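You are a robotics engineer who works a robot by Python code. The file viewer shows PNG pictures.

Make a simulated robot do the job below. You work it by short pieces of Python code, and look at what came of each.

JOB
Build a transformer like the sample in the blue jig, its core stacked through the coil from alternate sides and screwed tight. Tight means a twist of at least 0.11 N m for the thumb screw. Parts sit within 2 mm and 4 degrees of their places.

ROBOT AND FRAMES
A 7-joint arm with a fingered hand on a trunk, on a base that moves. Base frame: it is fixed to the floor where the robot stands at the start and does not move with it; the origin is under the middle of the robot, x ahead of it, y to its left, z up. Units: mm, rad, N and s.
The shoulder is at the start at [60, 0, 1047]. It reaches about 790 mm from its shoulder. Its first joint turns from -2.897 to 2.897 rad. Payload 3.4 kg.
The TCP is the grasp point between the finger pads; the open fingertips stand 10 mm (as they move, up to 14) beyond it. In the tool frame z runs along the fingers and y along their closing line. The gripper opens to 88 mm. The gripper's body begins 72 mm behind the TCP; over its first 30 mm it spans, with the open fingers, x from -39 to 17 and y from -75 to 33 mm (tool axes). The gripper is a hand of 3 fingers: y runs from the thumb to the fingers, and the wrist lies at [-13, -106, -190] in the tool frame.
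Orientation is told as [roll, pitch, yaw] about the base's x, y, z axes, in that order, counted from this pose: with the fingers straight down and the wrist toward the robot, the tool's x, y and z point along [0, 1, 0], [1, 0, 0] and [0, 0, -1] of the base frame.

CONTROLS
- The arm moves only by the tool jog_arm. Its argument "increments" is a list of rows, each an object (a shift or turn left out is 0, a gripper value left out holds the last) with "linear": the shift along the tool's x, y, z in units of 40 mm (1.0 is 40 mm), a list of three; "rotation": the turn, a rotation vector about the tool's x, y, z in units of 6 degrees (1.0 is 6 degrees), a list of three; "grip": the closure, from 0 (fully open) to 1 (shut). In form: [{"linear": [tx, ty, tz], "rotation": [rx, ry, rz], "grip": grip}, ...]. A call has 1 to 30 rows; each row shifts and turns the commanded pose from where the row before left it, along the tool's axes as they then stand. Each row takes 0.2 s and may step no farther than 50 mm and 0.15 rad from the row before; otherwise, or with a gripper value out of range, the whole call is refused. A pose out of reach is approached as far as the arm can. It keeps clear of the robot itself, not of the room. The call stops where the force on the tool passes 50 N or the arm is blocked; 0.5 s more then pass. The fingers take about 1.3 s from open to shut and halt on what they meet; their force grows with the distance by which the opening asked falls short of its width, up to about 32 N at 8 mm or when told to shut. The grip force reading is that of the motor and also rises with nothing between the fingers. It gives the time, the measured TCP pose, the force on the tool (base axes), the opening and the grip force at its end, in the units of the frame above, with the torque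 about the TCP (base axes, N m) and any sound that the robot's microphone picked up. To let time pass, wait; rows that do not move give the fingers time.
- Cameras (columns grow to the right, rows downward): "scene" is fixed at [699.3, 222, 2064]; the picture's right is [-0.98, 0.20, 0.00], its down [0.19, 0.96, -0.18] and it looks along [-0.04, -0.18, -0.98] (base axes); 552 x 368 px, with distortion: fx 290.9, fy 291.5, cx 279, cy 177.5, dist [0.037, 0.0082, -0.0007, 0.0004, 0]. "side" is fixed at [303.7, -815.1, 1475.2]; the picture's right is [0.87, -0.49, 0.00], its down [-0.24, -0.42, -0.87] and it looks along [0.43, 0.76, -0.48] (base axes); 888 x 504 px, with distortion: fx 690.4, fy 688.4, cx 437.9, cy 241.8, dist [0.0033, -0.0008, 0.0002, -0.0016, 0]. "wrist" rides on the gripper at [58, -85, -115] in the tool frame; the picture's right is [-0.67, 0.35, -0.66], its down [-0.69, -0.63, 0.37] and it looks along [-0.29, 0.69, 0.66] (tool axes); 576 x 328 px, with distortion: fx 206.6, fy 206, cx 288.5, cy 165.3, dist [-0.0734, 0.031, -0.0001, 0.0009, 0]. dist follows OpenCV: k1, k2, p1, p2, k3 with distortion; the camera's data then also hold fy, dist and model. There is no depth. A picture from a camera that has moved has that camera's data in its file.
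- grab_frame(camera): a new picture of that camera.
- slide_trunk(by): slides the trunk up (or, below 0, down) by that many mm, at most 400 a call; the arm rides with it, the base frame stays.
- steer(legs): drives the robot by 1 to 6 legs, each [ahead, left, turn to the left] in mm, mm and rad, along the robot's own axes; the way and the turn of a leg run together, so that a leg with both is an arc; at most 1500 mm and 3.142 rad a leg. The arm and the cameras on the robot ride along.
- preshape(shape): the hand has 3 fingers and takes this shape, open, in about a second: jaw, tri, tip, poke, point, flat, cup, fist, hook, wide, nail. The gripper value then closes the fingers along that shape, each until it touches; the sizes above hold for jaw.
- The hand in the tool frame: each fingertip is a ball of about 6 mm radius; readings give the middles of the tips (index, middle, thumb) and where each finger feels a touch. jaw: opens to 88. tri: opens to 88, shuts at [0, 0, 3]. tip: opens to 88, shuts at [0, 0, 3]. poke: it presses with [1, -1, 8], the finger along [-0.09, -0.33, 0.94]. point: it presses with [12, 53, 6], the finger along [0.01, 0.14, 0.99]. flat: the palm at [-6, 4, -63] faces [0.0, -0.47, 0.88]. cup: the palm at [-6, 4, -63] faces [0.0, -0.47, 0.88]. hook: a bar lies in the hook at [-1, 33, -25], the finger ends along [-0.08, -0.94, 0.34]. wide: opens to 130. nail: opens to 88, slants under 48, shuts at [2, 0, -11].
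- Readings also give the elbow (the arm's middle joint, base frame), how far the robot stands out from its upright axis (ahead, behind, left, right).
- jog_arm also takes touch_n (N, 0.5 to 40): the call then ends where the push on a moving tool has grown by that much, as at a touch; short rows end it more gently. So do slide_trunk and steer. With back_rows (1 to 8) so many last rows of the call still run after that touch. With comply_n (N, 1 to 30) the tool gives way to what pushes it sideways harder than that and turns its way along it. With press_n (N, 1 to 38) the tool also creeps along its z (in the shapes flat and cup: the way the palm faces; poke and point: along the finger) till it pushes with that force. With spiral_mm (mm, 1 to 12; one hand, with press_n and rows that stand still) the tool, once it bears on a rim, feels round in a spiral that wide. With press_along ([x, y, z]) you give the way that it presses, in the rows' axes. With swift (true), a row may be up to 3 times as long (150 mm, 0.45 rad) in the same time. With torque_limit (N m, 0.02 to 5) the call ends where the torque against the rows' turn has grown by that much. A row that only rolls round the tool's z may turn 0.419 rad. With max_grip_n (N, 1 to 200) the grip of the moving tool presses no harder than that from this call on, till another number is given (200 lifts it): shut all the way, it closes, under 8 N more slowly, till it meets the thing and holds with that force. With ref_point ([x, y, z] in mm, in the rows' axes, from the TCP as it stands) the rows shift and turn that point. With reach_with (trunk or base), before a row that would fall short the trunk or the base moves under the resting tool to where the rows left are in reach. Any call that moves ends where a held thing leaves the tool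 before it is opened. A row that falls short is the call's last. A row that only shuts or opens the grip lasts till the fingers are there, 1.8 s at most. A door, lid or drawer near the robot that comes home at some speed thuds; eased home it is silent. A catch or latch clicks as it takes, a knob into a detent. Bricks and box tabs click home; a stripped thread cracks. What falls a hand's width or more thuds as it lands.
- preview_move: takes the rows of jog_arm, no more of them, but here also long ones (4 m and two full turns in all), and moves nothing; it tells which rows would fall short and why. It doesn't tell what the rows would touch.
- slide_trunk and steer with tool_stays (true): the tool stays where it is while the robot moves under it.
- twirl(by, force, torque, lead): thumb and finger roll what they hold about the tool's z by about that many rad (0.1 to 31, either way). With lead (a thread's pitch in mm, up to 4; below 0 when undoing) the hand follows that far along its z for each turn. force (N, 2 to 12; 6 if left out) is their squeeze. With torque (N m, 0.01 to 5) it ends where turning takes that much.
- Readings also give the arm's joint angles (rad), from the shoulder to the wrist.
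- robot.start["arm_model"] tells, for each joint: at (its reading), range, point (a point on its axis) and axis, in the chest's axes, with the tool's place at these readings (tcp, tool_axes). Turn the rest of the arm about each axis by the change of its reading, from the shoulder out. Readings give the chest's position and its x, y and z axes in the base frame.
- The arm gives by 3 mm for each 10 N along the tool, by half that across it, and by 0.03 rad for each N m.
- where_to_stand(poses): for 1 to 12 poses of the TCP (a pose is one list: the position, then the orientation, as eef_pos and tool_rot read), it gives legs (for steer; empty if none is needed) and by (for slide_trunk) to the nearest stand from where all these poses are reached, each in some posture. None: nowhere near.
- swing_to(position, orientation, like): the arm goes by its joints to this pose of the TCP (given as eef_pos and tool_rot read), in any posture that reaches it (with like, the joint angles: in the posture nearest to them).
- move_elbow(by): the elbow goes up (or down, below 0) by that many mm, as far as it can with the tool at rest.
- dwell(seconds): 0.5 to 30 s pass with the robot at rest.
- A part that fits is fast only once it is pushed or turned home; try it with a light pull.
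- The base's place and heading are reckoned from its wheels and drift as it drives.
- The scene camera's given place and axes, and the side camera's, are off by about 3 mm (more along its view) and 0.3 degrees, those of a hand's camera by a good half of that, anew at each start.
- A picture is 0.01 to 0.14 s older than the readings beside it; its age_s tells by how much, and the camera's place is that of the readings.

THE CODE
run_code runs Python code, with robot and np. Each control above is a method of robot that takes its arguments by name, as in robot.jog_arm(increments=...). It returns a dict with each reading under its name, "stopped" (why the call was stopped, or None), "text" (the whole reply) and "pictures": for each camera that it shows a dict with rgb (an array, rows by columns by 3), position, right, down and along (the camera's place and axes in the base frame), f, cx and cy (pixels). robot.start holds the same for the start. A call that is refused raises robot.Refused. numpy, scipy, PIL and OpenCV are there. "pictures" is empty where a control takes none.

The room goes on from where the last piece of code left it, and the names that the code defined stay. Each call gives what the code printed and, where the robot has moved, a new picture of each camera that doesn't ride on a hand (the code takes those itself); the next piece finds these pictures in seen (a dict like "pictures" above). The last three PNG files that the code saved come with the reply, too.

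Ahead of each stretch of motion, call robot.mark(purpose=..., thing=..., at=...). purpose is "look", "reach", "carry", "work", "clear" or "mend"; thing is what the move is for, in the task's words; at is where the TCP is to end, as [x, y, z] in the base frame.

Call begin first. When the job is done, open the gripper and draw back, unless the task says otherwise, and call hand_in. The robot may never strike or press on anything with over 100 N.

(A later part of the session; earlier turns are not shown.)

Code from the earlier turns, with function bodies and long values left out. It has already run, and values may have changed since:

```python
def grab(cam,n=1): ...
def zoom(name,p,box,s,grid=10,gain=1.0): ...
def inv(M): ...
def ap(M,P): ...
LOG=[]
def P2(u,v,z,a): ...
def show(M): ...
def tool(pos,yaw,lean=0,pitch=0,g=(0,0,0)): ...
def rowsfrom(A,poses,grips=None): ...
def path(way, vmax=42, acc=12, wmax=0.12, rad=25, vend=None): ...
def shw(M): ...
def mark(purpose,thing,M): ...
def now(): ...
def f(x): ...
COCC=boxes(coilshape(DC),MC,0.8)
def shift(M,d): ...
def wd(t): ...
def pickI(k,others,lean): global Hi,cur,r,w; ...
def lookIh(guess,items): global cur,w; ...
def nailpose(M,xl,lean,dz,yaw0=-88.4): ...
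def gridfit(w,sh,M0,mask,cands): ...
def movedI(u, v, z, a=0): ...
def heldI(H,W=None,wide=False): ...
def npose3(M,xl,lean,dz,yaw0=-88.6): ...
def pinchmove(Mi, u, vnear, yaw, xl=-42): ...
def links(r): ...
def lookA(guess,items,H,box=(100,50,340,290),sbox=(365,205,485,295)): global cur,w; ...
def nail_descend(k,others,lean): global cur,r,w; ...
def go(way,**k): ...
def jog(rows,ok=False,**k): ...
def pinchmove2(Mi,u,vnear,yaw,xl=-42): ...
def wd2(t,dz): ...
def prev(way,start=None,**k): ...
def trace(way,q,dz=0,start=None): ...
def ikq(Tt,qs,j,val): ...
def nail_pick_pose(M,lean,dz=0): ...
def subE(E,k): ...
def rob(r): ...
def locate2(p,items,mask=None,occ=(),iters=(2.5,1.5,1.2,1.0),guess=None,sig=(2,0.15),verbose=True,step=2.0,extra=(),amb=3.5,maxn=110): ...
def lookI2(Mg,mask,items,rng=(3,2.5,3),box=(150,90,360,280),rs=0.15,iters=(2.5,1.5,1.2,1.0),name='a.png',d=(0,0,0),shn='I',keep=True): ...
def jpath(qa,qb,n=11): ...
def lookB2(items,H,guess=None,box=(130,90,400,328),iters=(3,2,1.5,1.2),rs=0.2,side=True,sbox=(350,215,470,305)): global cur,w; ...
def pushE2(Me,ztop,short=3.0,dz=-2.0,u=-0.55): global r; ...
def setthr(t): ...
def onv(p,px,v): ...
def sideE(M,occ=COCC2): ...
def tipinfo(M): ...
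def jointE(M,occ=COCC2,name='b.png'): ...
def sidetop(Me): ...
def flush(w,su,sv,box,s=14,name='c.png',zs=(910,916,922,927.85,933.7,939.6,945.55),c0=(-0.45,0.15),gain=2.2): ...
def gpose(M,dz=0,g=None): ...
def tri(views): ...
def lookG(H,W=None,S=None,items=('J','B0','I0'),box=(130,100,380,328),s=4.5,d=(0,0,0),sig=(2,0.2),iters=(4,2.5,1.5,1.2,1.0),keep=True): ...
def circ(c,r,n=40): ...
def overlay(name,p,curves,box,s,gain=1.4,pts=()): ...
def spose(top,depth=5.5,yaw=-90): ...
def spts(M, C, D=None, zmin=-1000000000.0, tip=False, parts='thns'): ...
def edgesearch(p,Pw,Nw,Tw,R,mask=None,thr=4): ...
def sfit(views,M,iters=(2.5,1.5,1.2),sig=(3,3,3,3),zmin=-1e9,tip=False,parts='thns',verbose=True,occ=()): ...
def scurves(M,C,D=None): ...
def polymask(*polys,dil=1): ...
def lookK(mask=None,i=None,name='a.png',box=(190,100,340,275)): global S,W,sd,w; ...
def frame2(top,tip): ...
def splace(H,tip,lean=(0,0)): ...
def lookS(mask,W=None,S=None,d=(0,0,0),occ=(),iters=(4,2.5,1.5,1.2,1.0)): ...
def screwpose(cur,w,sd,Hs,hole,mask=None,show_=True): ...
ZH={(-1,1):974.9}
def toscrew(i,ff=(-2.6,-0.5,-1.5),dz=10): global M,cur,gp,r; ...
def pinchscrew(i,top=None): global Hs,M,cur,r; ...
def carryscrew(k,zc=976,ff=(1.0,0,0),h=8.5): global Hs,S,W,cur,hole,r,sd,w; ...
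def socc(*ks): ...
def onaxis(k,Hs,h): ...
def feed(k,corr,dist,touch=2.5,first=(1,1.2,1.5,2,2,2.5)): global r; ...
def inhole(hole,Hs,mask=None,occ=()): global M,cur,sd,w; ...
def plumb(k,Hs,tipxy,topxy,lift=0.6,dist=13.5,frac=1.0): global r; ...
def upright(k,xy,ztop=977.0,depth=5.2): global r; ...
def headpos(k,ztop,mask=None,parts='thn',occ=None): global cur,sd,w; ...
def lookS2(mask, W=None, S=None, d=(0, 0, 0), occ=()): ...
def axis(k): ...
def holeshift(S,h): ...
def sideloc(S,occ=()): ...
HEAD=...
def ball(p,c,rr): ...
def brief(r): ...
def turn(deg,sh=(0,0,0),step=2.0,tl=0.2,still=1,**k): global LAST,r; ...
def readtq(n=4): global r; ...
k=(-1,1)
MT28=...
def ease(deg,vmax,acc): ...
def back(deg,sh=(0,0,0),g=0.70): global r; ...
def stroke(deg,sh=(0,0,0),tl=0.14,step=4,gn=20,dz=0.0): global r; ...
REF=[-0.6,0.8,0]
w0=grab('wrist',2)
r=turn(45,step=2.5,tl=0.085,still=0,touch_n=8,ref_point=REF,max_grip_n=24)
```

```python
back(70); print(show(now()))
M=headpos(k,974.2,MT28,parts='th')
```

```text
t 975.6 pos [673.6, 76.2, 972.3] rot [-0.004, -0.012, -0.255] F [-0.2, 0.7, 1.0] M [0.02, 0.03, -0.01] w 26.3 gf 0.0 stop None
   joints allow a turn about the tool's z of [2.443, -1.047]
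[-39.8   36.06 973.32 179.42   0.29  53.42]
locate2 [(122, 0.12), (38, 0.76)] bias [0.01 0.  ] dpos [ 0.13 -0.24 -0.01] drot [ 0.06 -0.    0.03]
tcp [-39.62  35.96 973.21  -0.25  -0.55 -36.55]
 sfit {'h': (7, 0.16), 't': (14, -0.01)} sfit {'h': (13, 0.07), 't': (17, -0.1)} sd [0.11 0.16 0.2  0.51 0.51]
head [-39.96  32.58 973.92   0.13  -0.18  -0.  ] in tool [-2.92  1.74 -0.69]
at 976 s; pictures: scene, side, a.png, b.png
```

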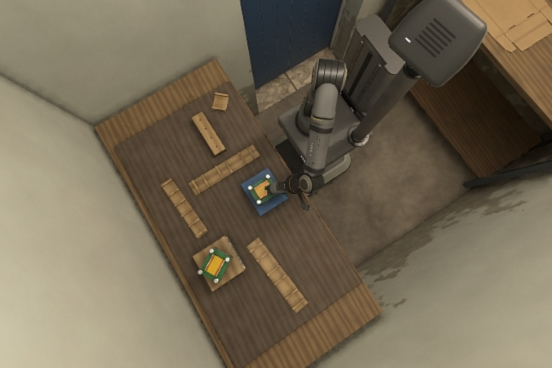

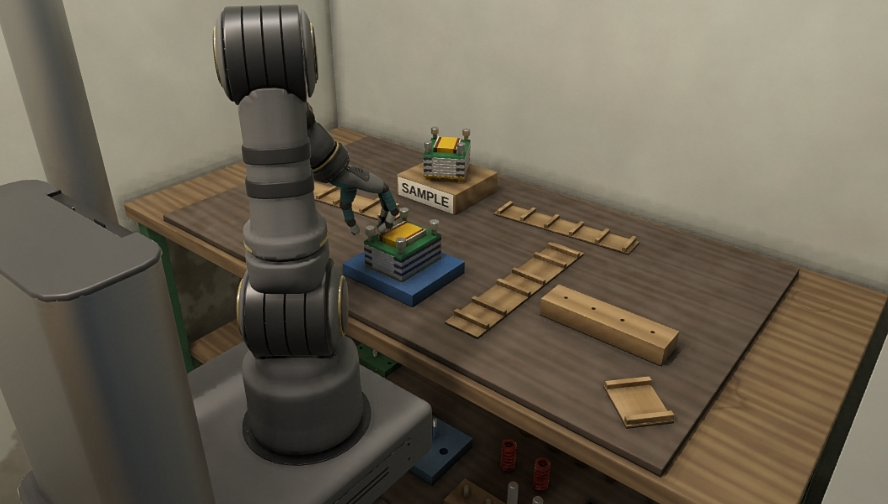

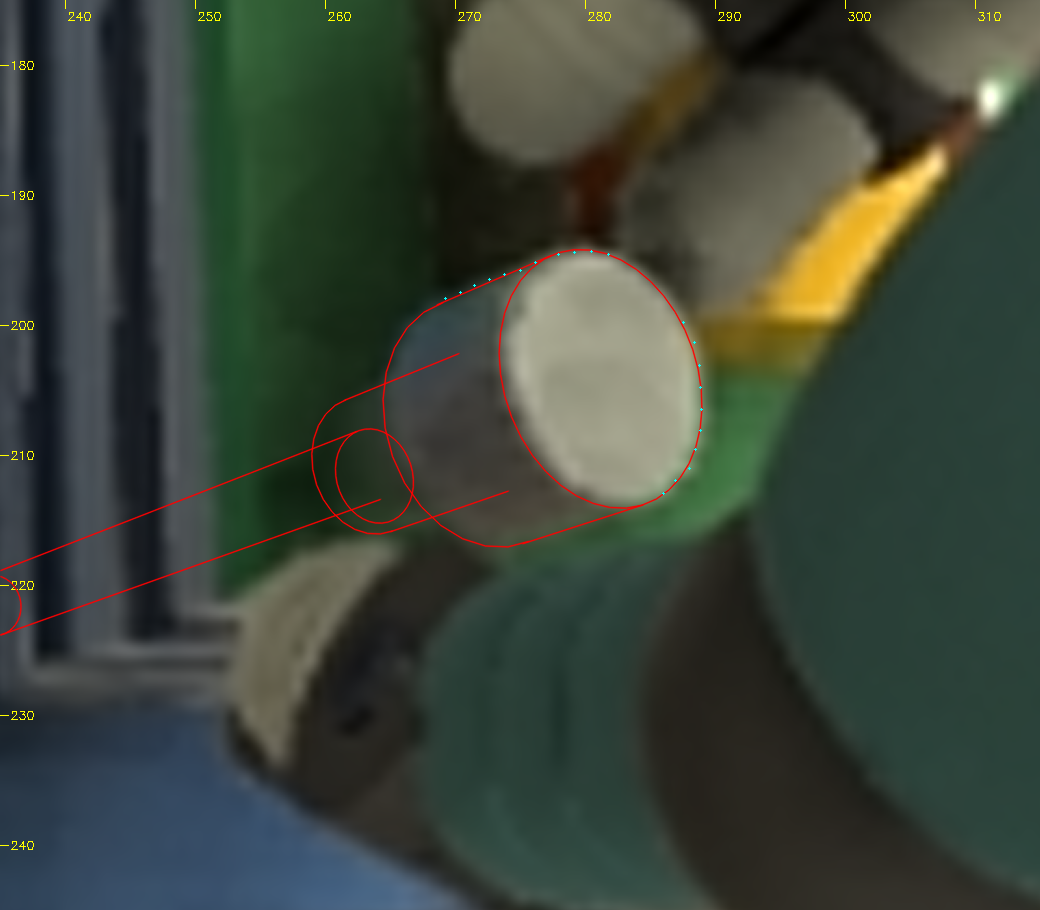

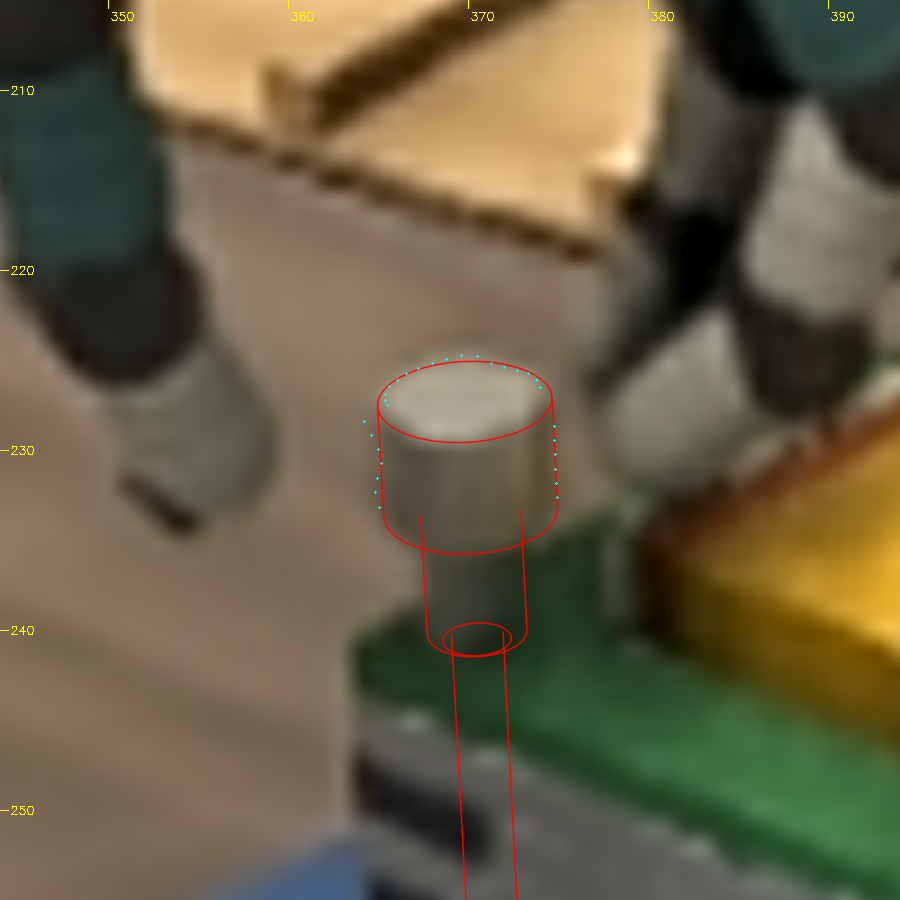

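```python
REF=[-1.0,0.9,0]
def stroke(deg,sh=(0,0,0),tl=0.14,step=4,gn=20,dz=0.0,tn=9):
    global r
    n=int(round(deg/step)); assert n<=29
    rows=[{'linear':[float(x)/40 for x in sh],'grip':0.76}] if np.any(sh) else []
    r=robot.jog_arm(increments=rows+[{'grip':1.0}],max_grip_n=gn); brief(r)
    F=np.linalg.norm(r['ft_force'][:2])
    if F>6: print('side force',F); return r
    r=robot.jog_arm(increments=[{'rotation':[0,0,deg/n/6],'linear':[0,0,dz/n/40]}]*n,torque_limit=tl,touch_n=tn,ref_point=REF); LOG.append({a:b for a,b in r.items() if a!='pictures'}); brief(r); print(r['fingertips']); return r
stroke(75,sh=(-1.8,0.9,1.3),gn=18,step=5,tl=0.15); readtq(2); print(r['fingertips']); print(show(now()))
```

```text
t 977.2 yaw -14.7 pos [674.4, 74.9, 971.8] Ftool [ 1.7  1.2 -0.5] M [0.0, -0.04, 0.0] gf 12.9 tips [6.1, 5.5, 3.8] [0.8, -10.1, 2.5] touch [[4.1, 5.5, 2.7], [-5.9, 7.4, 4.3], [-0.8, -6.1, 3.3]] None None
t 981.8 yaw -89.8 pos [677.1, 77.0, 970.6] Ftool [ 6.1 -5.4  0.4] M [-0.02, -0.05, 0.12] gf 18.2 tips [8.2, -0.3, 0.7] [-6.3, -6.1, 1.9] touch [[5.1, 1.6, 5.8], [-6.9, 10.1, 3.7], [-4.5, -3.1, 1.0]] None None
[[8.2, -0.3, 0.7], [-9.1, 11.8, 4.3], [-6.3, -6.1, 1.9]]
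t 982.4 yaw -89.8 pos [676.8, 77.1, 970.7] Ftool [ 4.3 -5.8  0. ] M [-0.02, -0.03, 0.14] gf 18.5 tips [8.2, -0.3, 0.7] [-6.3, -6.1, 1.9] touch [[5.5, 2.2, 5.9], [-6.9, 10.0, 3.8], [-4.3, -3.0, 0.7]] None None
Mz [0.08, 0.14] 0.11
[[8.2, -0.3, 0.7], [-9.1, 11.8, 4.3], [-6.3, -6.1, 1.9]]
[-35.68  35.45 972.42 179.64  -0.45 -21.43]
at 982 s; pictures: scene, side
```

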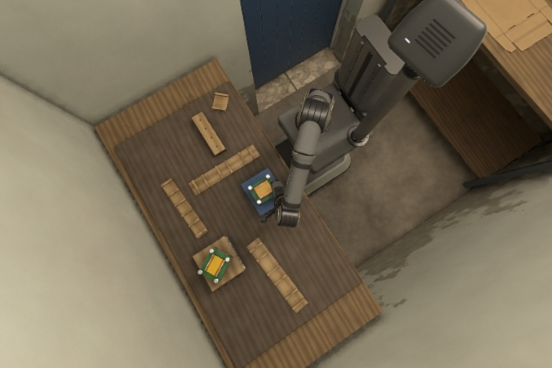

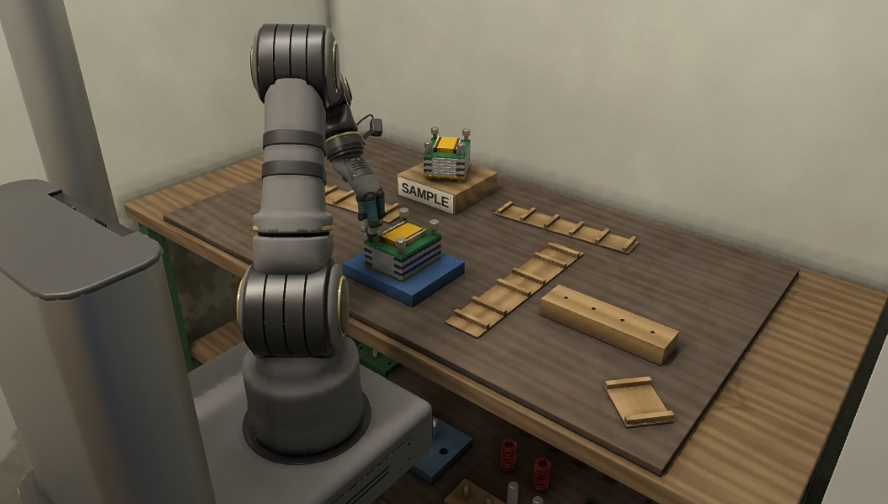

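```python
for L in LOG:
    if 885<L.get('time_s',0)<891: print(L['time_s'],L['fingertips'],L.get('touch'),L['ft_force'],L['wrist_torque'])
r=turn(16,step=4,tl=0.07,still=0,touch_n=8,ref_point=[-1.5,2.5,0],max_grip_n=21); print(r['fingertips']); readtq(3); print(r['fingertips'])
w0=grab('wrist',2); zoom('a.png',w0,(220,140,340,260),8,gain=1.4)
```

```text
885.7 [[1.1, 9.6, 2.9], [-7.1, -3.3, -46.4], [1.3, -9.0, 1.8]] [[0.1, 8.1, 3.3], None, [0.3, -6.3, 2.3]] [2.7, 3.4, 0.3] [-0.05, -0.02, 0.01]
887.0 [[1.1, 9.6, 2.9], [-7.2, -1.6, -48.3], [-0.9, -9.6, 0.6]] [[0.4, 8.0, 2.9], None, [-1.4, -5.7, 1.4]] [6.3, 3.8, -0.6] [-0.04, -0.01, 0.06]
888.1 [[1.1, 10.1, 1.8], [-7.2, -1.6, -48.3], [-0.9, -9.6, 0.6]] [[0.6, 7.8, 2.5], None, [-2.1, -5.8, 0.9]] [6.6, 2.1, 0.8] [-0.02, 0.0, 0.05]
889.3 [[1.9, 9.6, 1.7], [-7.2, -1.6, -48.3], [-2.1, -9.4, 0.8]] [[-0.5, 7.8, 1.4], None, [-2.6, -4.9, 1.5]] [7.0, 0.8, -0.1] [-0.03, 0.0, 0.11]
890.5 [[1.8, 9.3, 1.3], [-7.2, -1.6, -48.3], [-1.0, -8.8, 1.6]] [[0.5, 6.2, 2.0], None, [-0.7, -6.1, 1.0]] [13.3, 1.8, -0.3] [-0.04, -0.07, 0.15]
t 983.7 yaw -105.8 pos [678.6, 76.4, 970.0] Ftool [ 4.7 -8.4 -0.3] M [-0.04, -0.1, 0.12] gf 21.7 tips [6.0, 0.0, 0.9] [-4.1, -5.5, 1.4] touch [[3.5, 2.8, 5.7], [-7.6, 10.5, 4.3], [-3.6, -1.6, 0.7]] None None
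[[6.0, 0.0, 0.9], [-10.5, 12.3, 4.1], [-4.1, -5.5, 1.4]]
t 984.6 yaw -106.0 pos [678.5, 76.4, 970.1] Ftool [ 4.5 -8.7  0. ] M [-0.02, -0.09, 0.14] gf 21.3 tips [6.9, 0.3, 1.4] [-1.6, -5.9, 1.1] touch [[3.1, 2.4, 5.7], [-8.4, 8.9, 4.0], [-2.1, -2.9, 0.9]] None None
Mz [0.13, 0.09, 0.14] 0.12
[[6.9, 0.3, 1.4], [-10.5, 12.3, 4.1], [-1.6, -5.9, 1.1]]
at 985 s; pictures: scene, side, a.png
```

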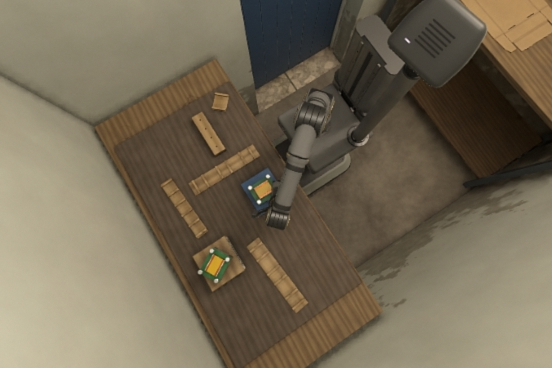

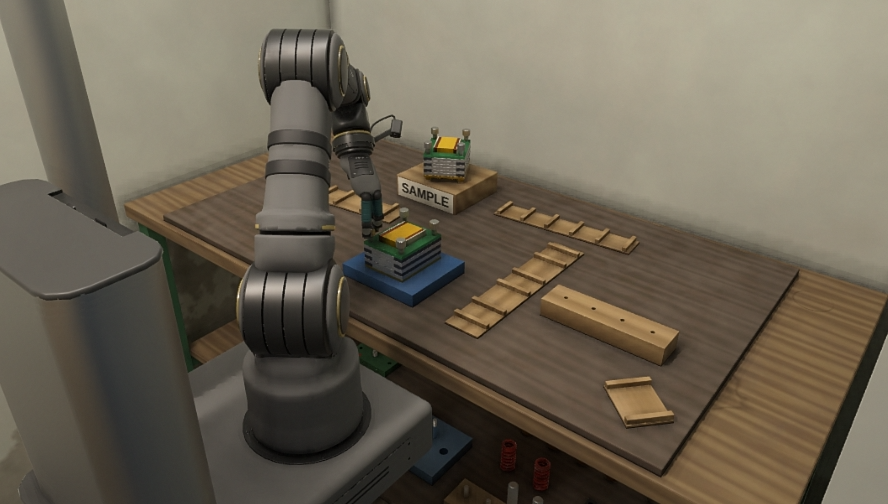

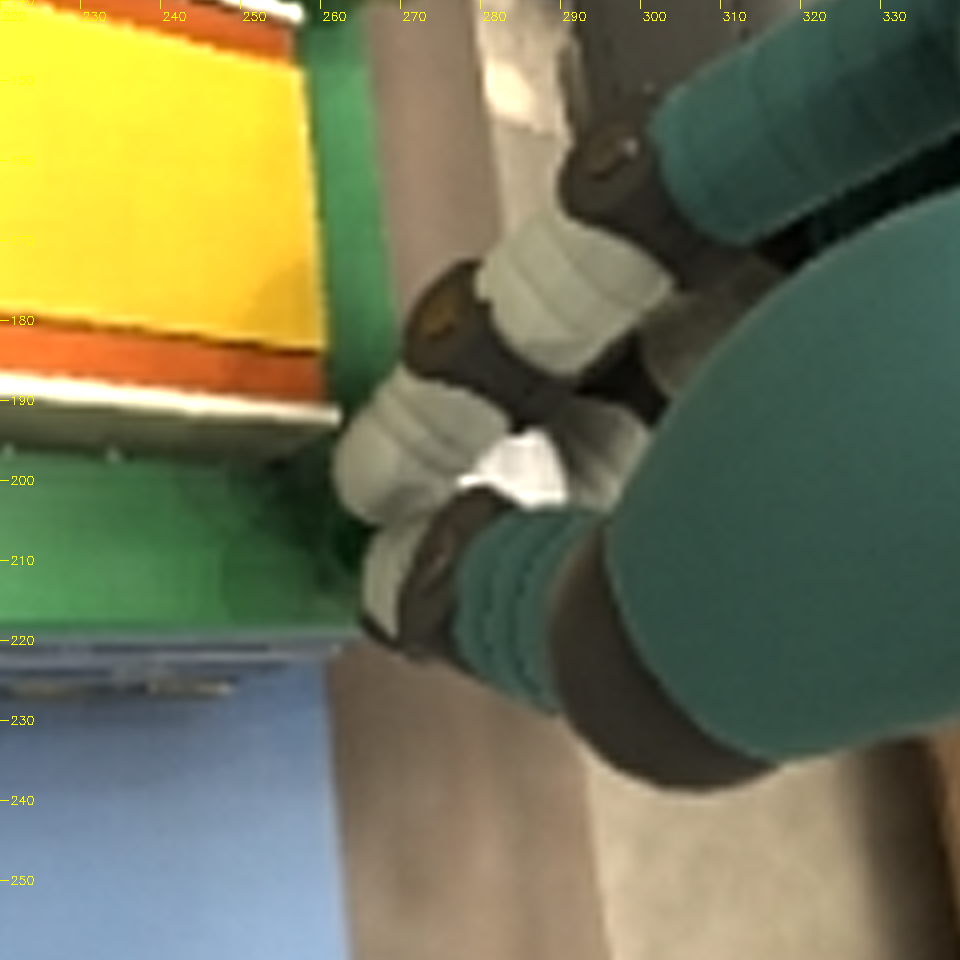

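```python
r=turn(14,sh=(0,-0.7,0),step=3.5,tl=0.07,still=0,ref_point=[-2.5,3.5,0],max_grip_n=28); print(r['fingertips']); readtq(3); print(r['fingertips'])
w0=grab('wrist',2); zoom('a.png',w0,(220,140,340,260),8,gain=1.4)
```

```text
t 985.9 yaw -119.5 pos [678.8, 75.7, 970.7] Ftool [ 5.1 -6.8 -0.5] M [-0.06, -0.01, 0.19] gf 28.4 tips [6.3, 0.8, 0.9] [-1.1, -4.5, 0.8] touch [[4.5, 3.9, 4.2], [-7.6, 10.3, 4.1], [-1.7, -1.8, 1.1]] None None
[[6.3, 0.8, 0.9], [-10.0, 11.9, 4.0], [-1.1, -4.5, 0.8]]
t 987.0 yaw -119.7 pos [678.8, 75.8, 970.7] Ftool [ 3.7 -6.7 -0.6] M [-0.07, 0.03, 0.15] gf 27.5 tips [6.3, 0.8, 0.9] [-1.1, -4.5, 0.8] touch [[3.9, 3.1, 3.6], [-8.2, 10.5, 4.0], [-1.1, -1.4, 1.4]] None None
Mz [0.16, 0.16, 0.15] 0.157
[[6.3, 0.8, 0.9], [-10.0, 11.9, 4.0], [-1.1, -4.5, 0.8]]
at 987 s; pictures: scene, side, a.png
```

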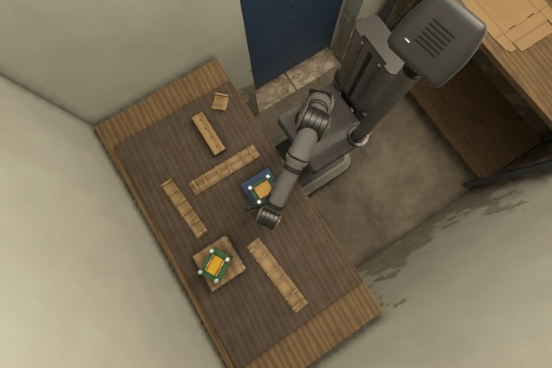

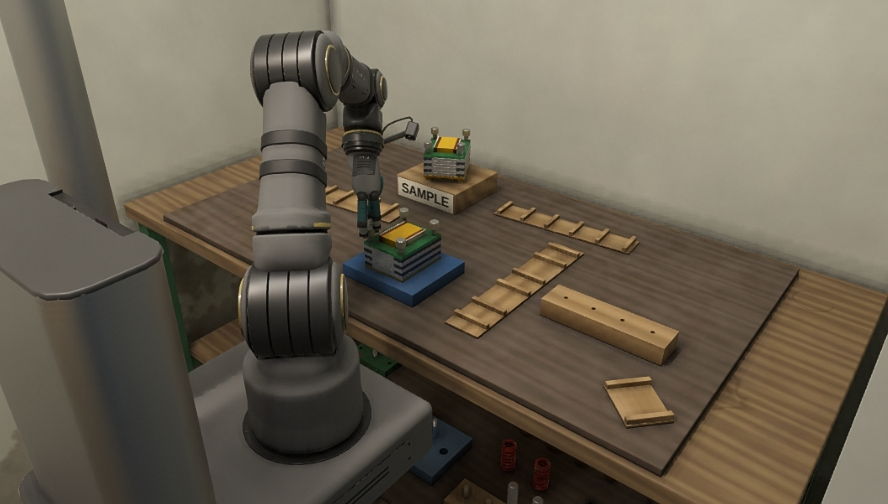

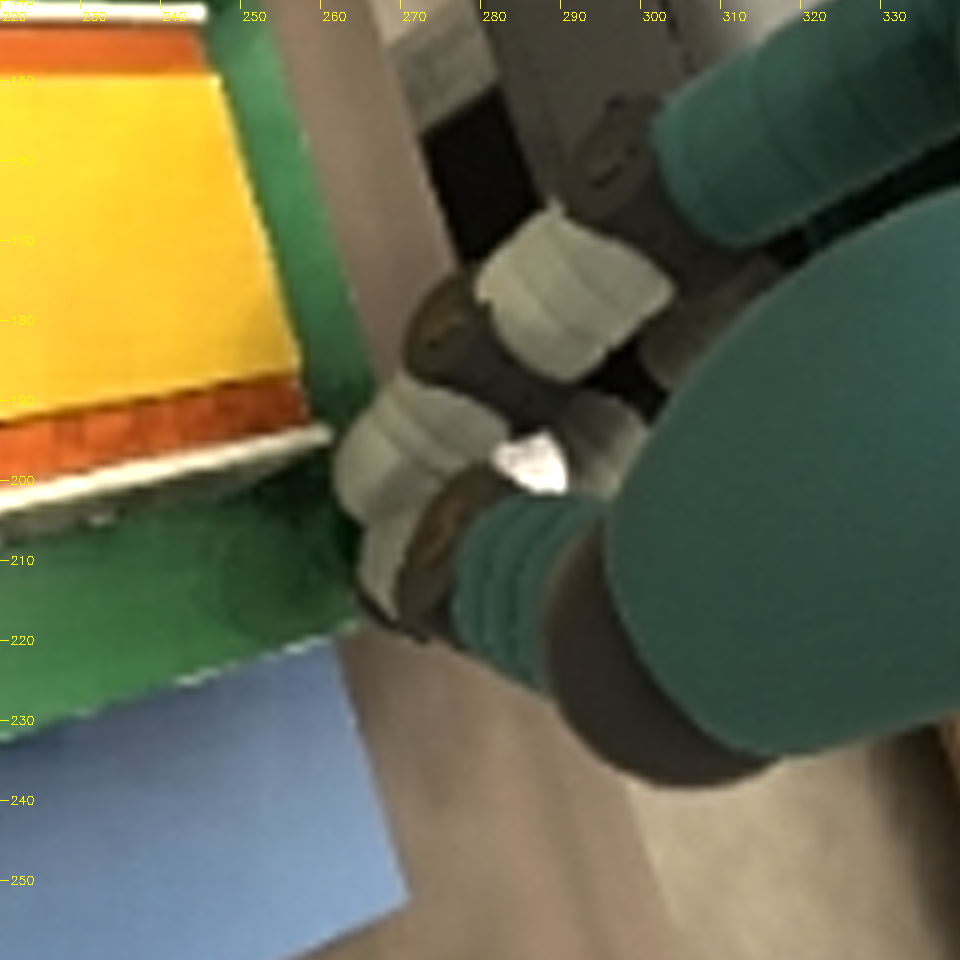

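```python
ZH[k]=973.9; HEAD[k]=np.array([-40.1,32.5])
k=(1,1); HEAD[k]=np.array([39.65,32.05]); ZH[k]=975.25
GT=np.array([-1.0,0.9,0])
c0=now(); print(shw(c0))
mark('clear','thumb screw',shift(c0,[0,0,18]))
r=jog([{'grip':0.68}]); cur=now(); print(shw(cur))
H=tool([*HEAD[k],989],-15,0,0,GT)
A=shift(cur,[0,0,21]); B=H.copy(); B[2,3]=994
B[:3,3]+= (A[:3,3]-B[:3,3])*[0.1,0.1,0]
ps=path([cur,A,B,H],vmax=30,acc=8,wmax=0.13,rad=10); print(len(ps))
for p_ in ps: print(shw(p_))
print(robot.preview_move(increments=rowsfrom(cur,ps)+[{'linear':[0,0,0.4]}]+[{'rotation':[0,0,130/6]}])['text'][:500])
```

```text
[ -33.8    31.94  970.45    0.7    -0.02 -141.28]
t 989.5 pos [679.8, 75.8, 970.7] rot [0.01, -0.001, -2.09] F [-0.2, -0.3, -1.4] M [0.01, 0.0, 0.0] w 28.3 gf 0.0 stop None
   mean force [1.64, 0.69, 0.17]
   joints allow a turn about the tool's z of [0.524, -6.109]
[ -34.87   32.53  971.49    0.54   -0.   -141.45]
22
[ -34.87   32.53  976.88    0.54   -0.   -141.45]
[ -34.65   32.53  988.31    0.54   -0.   -141.03]
[ -32.48   32.55  992.55    0.53   -0.02 -136.92]
[ -28.77   32.59  992.63    0.5    -0.05 -129.85]
[ -25.     32.63  992.72    0.48   -0.08 -122.69]
[ -21.23   32.66  992.8     0.45   -0.1  -115.53]
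[ -17.47   32.7   992.89    0.42   -0.13 -108.37]
[ -13.7    32.74  992.97    0.39   -0.14 -101.21]
[ -9.93  32.77 993.06   0.35  -0.15 -94.05]
[ -6.16  32.81 993.14   0.31  -0.16 -86.88]
[ -2.4   32.85 993.23   0.28  -0.17 -79.72]
[  1.37  32.88 993.31   0.24  -0.16 -72.56]
[  5.14  32.92 993.4    0.2   -0.16 -65.4 ]
[  8.9   32.96 993.48   0.17  -0.15 -58.24]
[ 12.67  32.99 993.57   0.13  -0.13 -51.08]
[ 16.44  33.03 993.66   0.1   -0.11 -43.91]
[ 20.21  33.07 993.74   0.07  -0.09 -36.75]
[ 23.97  33.1  993.83   0.04  -0.06 -29.59]
[ 27.69  33.14 993.91   0.02  -0.03 -22.52]
[ 30.44  33.17 993.94   0.01  -0.01 -17.38]
[ 34.76  33.21 991.87   0.    -0.   -15.06]
[ 39.04  33.25 989.     0.     0.   -15.  ]
every row is in reach
fingertips at the last pose, as now bent (base frame): [[740.0, 81.0, 970.0], [728.0, 88.0, 970.0], [757.0, 119.0, 970.0]]
at 989 s; pictures: scene, side
```

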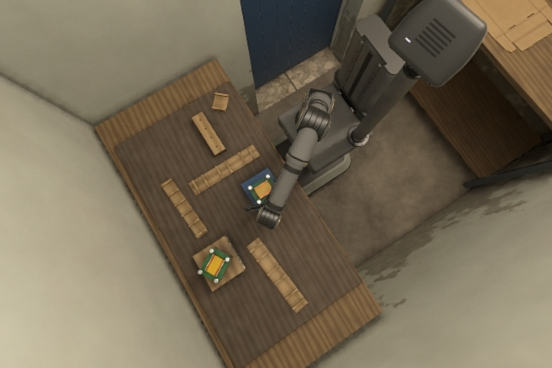

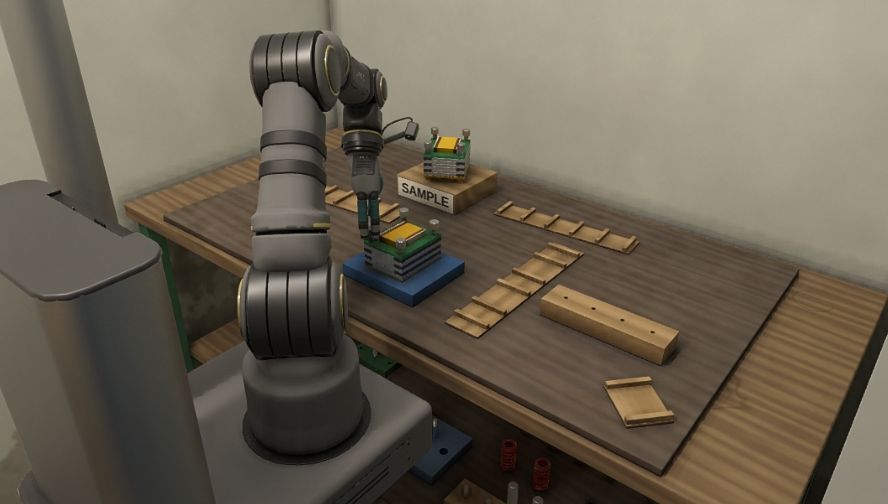

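```python
mark('reach','thumb screw',tool([*HEAD[k],973],-15,0,0,GT))
r=jog(rowsfrom(cur,ps)); print(shw(now()))
cur,w,sd,Es=lookS(MT28,occ=socc(*ZH))
M,E2=sfit([(w,MT28,1),(sd,None,0.8)],P2(*HEAD[k],ZH[k],0),parts='th',iters=(2.5,1.5,1.2),sig=(1,1,2,0.5),zmin=952,occ=COCC); print('head',show(M),'in tool',ap(inv(cur),M[:3,3]))
overlay('a.png',w,scurves(M,w['position']),(200,140,320,260),8,pts=E2[0]['m'])
```

```text
t 994.2 pos [746.3, 101.4, 988.9] rot [-0.008, -0.005, 0.113] F [-0.5, 0.4, 0.4] M [0.02, -0.01, 0.02] w 28.2 gf 0.1 stop None
   joints allow a turn about the tool's z of [2.443, -0.349]
[ 37.76  30.35 989.4   -0.34  -0.01 -15.24]
locate2 [(82, 0.09), (79, 0.17)] bias [-0.02  0.  ] dpos [-0.94  1.82  2.39] drot [ 0.09  0.07 -0.  ]
tcp [ 36.68  32.35 991.58  -0.27   0.08 -15.24]
 sfit {'h': (7, 0.33), 't': (17, 0.17)} sfit {'h': (13, -0.05), 't': (16, -0.41)} sd [0.17 0.16 0.28 0.49 0.52]
head [ 38.54  32.68 976.11  -0.02  -0.17  -0.  ] in tool [ 0.88  1.73 15.46]
at 994 s; pictures: scene, side, a.png
```

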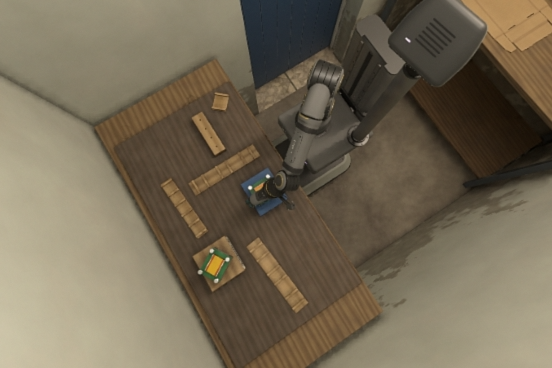

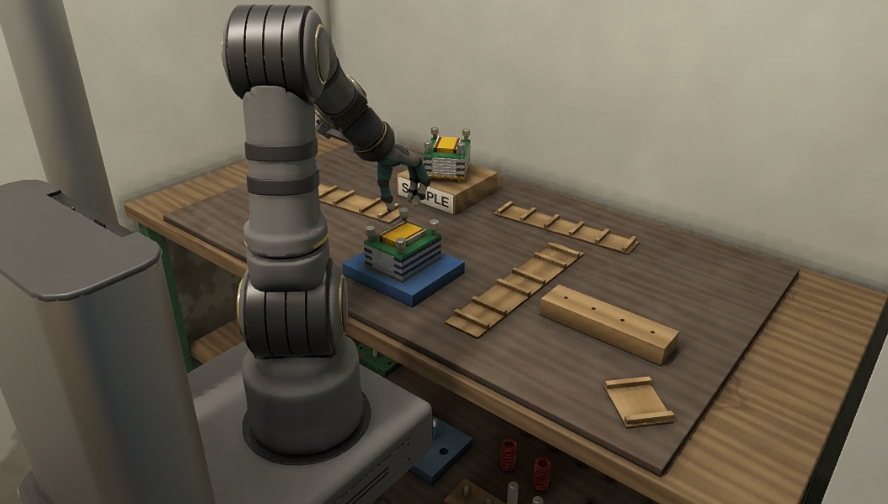

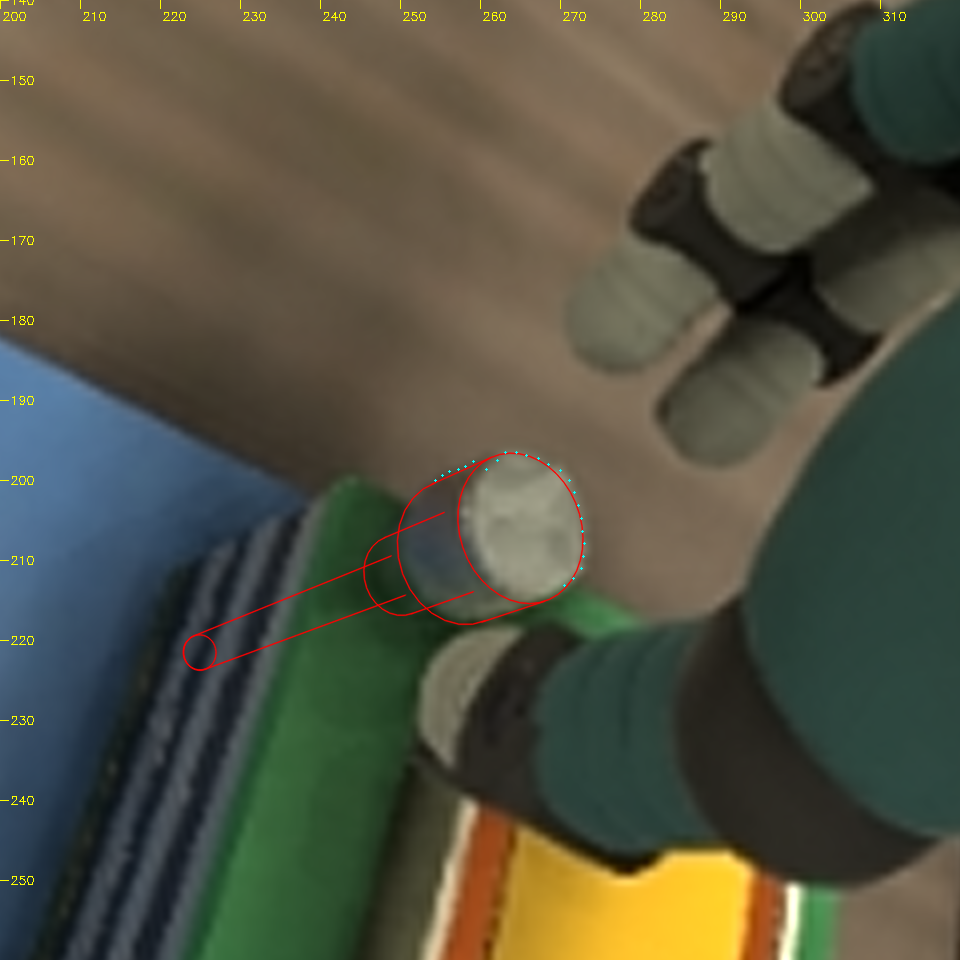

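```python
d=np.array([1.4,1.2,17.8]); v=np.array([2.5,4.5,4.8,4,2]); v=v/v.sum()
r=jog([{'linear':[float(x) for x in d*a/40],'grip':0.70} for a in v],touch_n=4)
M=headpos(k,975.3,MT28,parts='th')
print(robot.preview_move(increments=[{'rotation':[0,0,125/6]}])['text'][:300])
```

```text
t 995.8 pos [745.3, 103.2, 971.7] rot [-0.004, -0.005, 0.11] F [-0.5, -0.3, 0.7] M [0.0, 0.04, 0.01] w 26.1 gf 0.2 stop None
   joints allow a turn about the tool's z of [2.443, -0.349]
locate2 [(79, 0.05), (60, 0.21)] bias [-0.02  0.  ] dpos [-0.43 -0.34  0.5 ] drot [-0.03  0.04 -0.03]
tcp [ 37.29  34.54 974.79  -0.45  -0.01 -15.35]
 sfit {'h': (9, 0.25), 't': (14, 0.22)} sfit {'h': (14, 0.06), 't': (17, -0.4)} sd [0.14 0.15 0.23 0.49 0.49]
head [ 38.89  32.12 976.21  -0.03   0.07   0.  ] in tool [-1.92  2.17 -1.4 ]
every row is in reach
fingertips at the last pose, as now bent (base frame): [[744.0, 84.0, 968.0], [731.0, 91.0, 968.0], [756.0, 121.0, 968.0]]
at 996 s; pictures: scene, side, a.png, b.png
```

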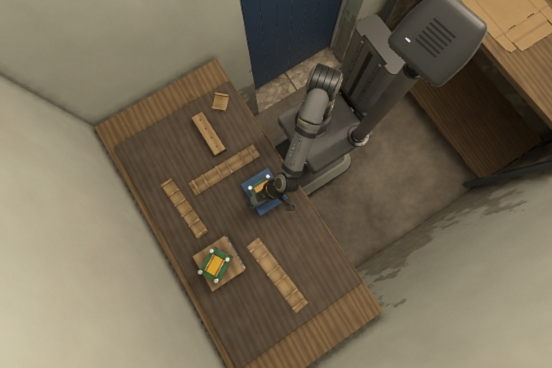

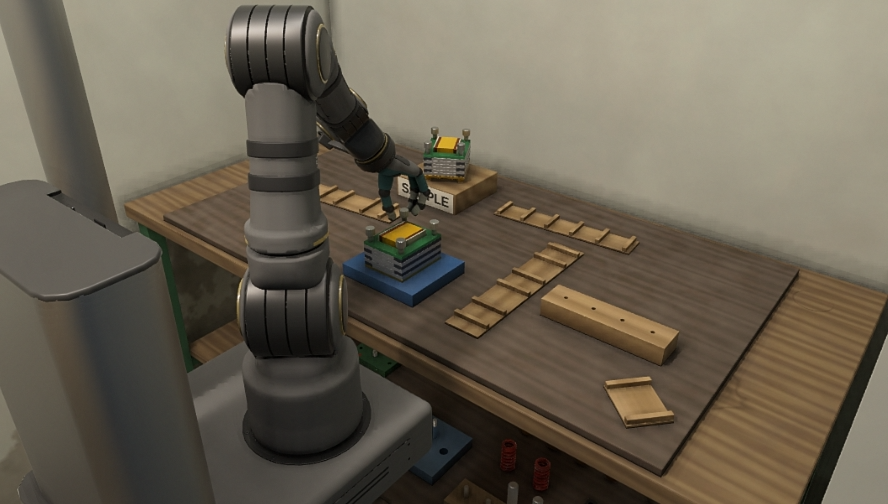

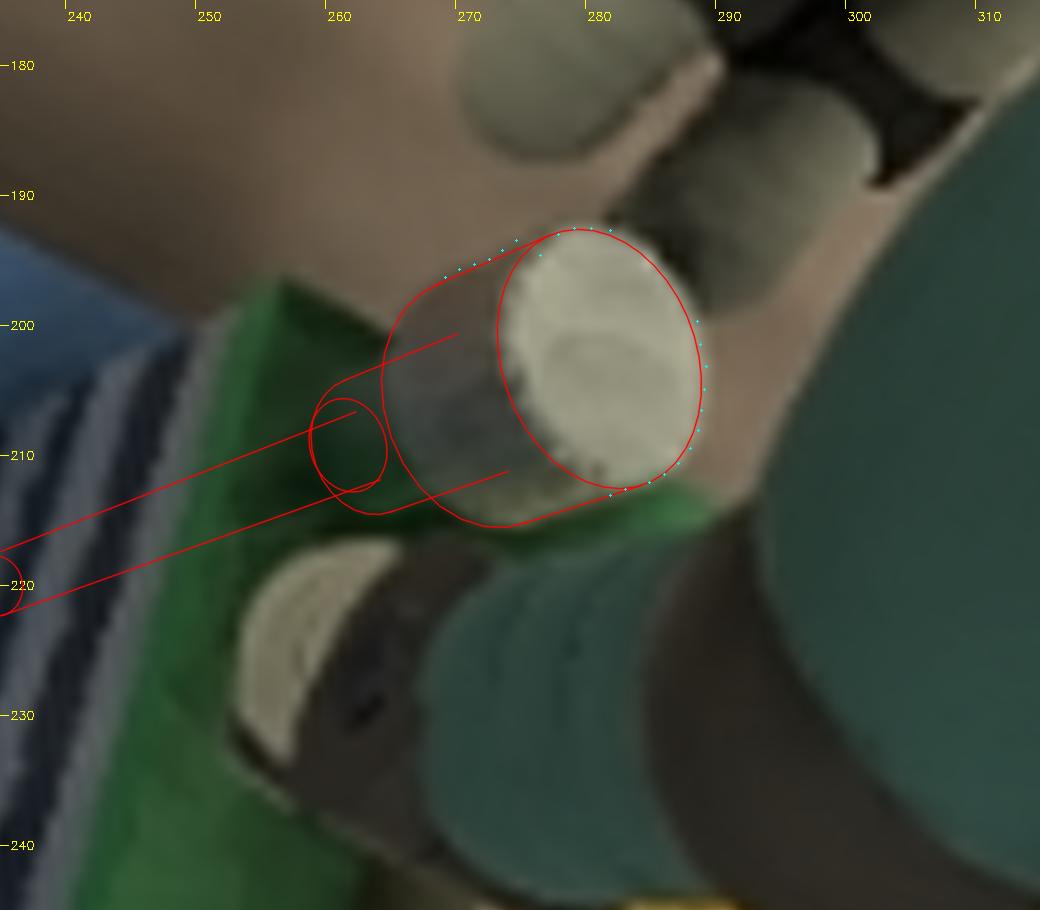

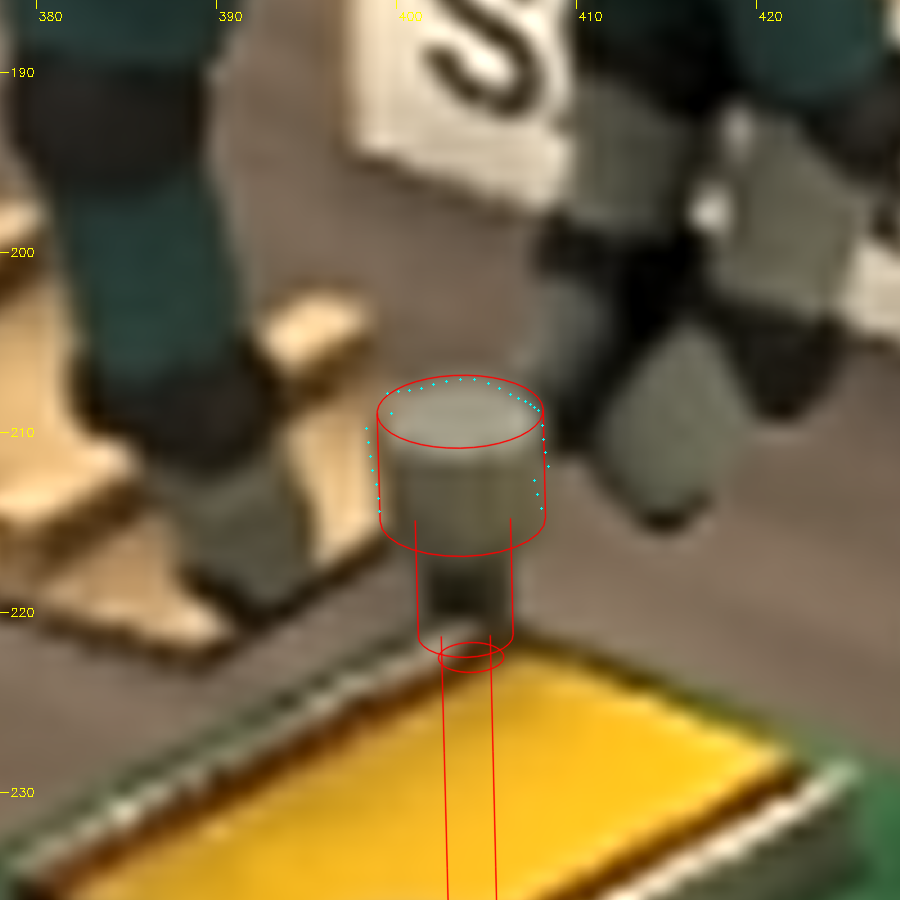

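```python
REF=[-0.7,0.8,0]
mark('work','thumb screw',tool([*HEAD[k],973],-130,0,0,GT))
stroke(120,sh=(-1.1,1.3,0.7),gn=13,step=5,tl=0.08,dz=0.35); print(shw(now()))
w0=grab('wrist',2); zoom('a.png',w0,(220,140,340,260),8,gain=1.4)
```

```text
t 997.4 yaw 6.3 pos [747.2, 103.1, 971.6] Ftool [-0.6  0.2 -0.6] M [-0.01, -0.01, -0.01] gf 9.0 tips [7.2, 9.3, 3.0] [-0.2, -10.8, 2.5] touch [[5.1, 4.8, 3.4], [-4.8, 6.8, 2.7], [-0.1, -6.8, 2.0]] None None
t 1002.8 yaw -113.6 pos [751.4, 102.3, 970.2] Ftool [ 1.6  1.5 -0.1] M [0.01, 0.02, -0.02] gf 12.8 tips [6.8, 7.8, 3.2] [0.2, -9.5, 2.2] touch [[4.5, 6.3, 3.1], [-4.4, 6.2, 2.9], [-1.4, -5.8, 2.5]] None None
[[6.8, 7.8, 3.2], [-7.0, 10.8, 3.4], [0.2, -9.5, 2.2]]
[  40.01   34.62  974.87   -0.1    -0.31 -135.32]
at 1003 s; pictures: scene, side, a.png
```

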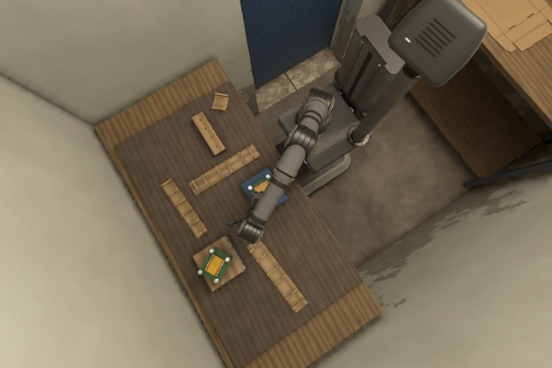

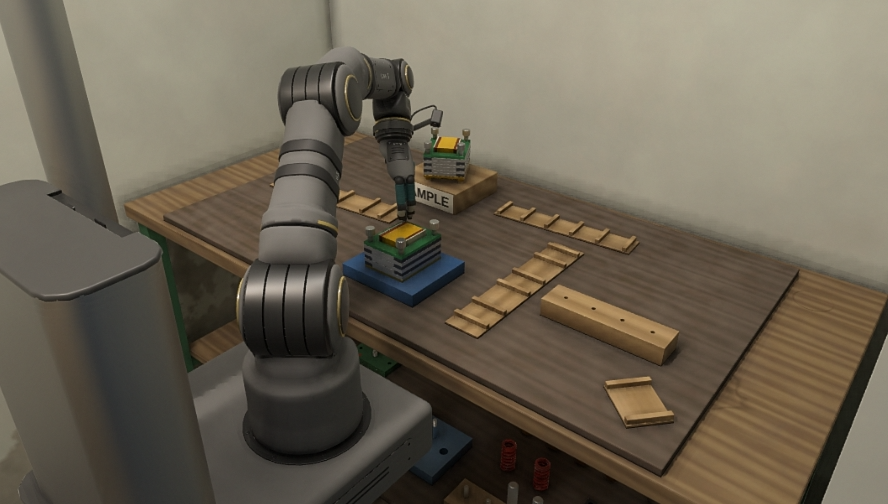

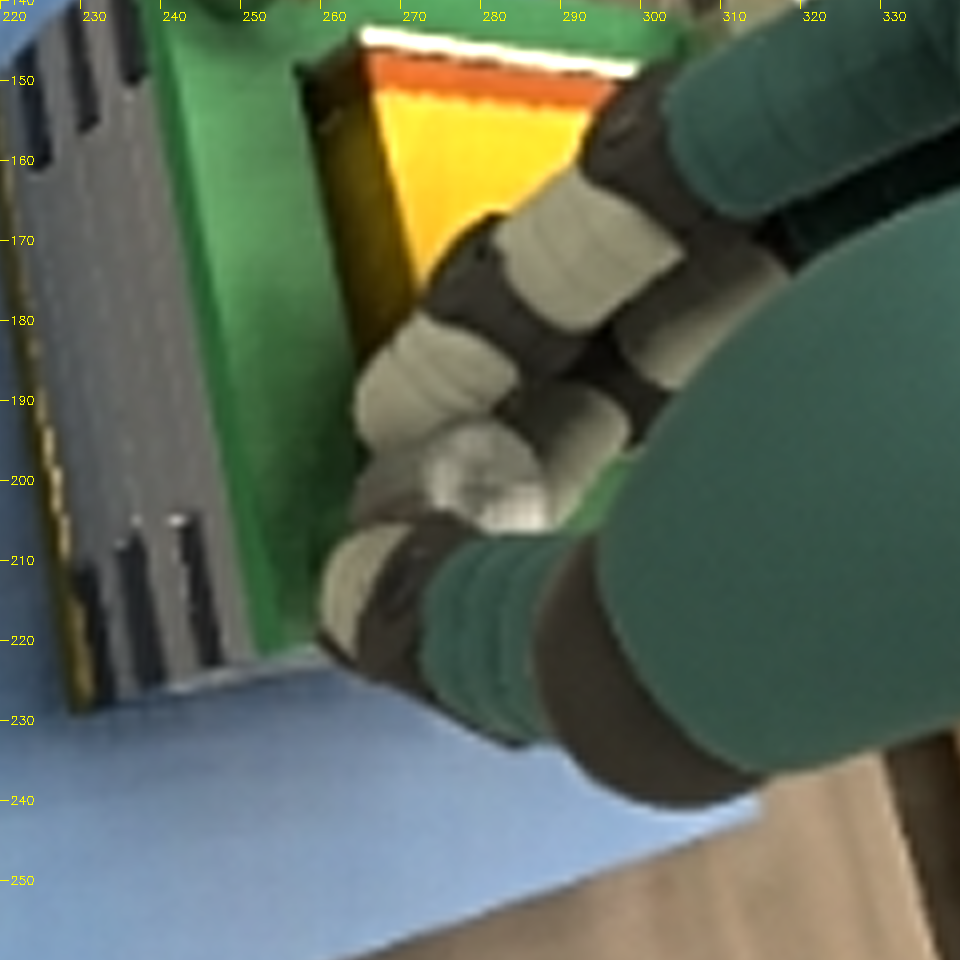

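```python
def centre(k,want=(-0.8,0.8,-2.0)):
    M=headpos(k,ZH[k],MT28,parts='th'); h=ap(inv(cur),M[:3,3]); s=h-np.array(want)
    assert np.abs(s).max()<4, s
    return s if np.linalg.norm(s)>0.6 else np.zeros(3)
for i in range(2):
    back(120); ZH[k]-=0.33; s=centre(k)
    stroke(120,sh=s,gn=13,step=5,tl=0.075,dz=0.33)
    if r['stopped'] or r['wrist_torque'][2]>0.06: break
print(shw(now()))
```

```text
t 1007.2 pos [747.9, 103.3, 970.3] rot [-0.008, 0.002, 0.11] F [-0.3, 0.0, -0.5] M [0.01, 0.0, -0.03] w 26.9 gf 0.1 stop None
   joints allow a turn about the tool's z of [2.443, -0.349]
locate2 [(81, 0.06), (24, 0.06)] bias [-0.02  0.  ] dpos [-1.01  1.46  2.65] drot [-0.01  0.03 -0.03]
tcp [ 36.68  34.06 977.69  -0.37   0.3  -15.26]
 sfit {'h': (7, 0.52), 't': (13, 0.41)} sfit {'h': (14, 0.08), 't': (18, -0.16)} sd [0.16 0.15 0.26 0.5  0.49]
head [ 38.08  31.39 975.92   0.11   0.02  -0.  ] in tool [-2.19  2.06  1.78]
t 1009.2 yaw 6.3 pos [751.3, 101.1, 966.1] Ftool [-0.   1.2  0.3] M [0.0, -0.03, 0.05] gf 13.1 tips [8.1, 7.4, 3.4] [0.1, -11.5, 2.1] touch [[5.8, 4.5, 3.7], [-5.3, 3.7, 3.1], [0.7, -7.8, 1.8]] None None
t 1013.2 yaw -72.1 pos [750.6, 100.6, 967.2] Ftool [ 0.7  2.3 -0.1] M [-0.08, -0.01, 0.09] gf 12.8 tips [7.5, 5.7, 2.8] [-0.4, -12.2, 1.2] touch [[4.2, 3.9, 3.2], [-7.6, 5.5, 5.0], [-2.5, -8.1, 2.6]] stopped in row 17: the torque grew by the amount asked; the commanded pose is now the measured one None
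[[7.5, 5.7, 2.8], [-8.4, 7.8, 2.8], [-0.4, -12.2, 1.2]]
[ 39.29  31.23 973.11  -0.26  -0.27 -93.7 ]
at 1013 s; pictures: scene, side, a.png, b.png
```

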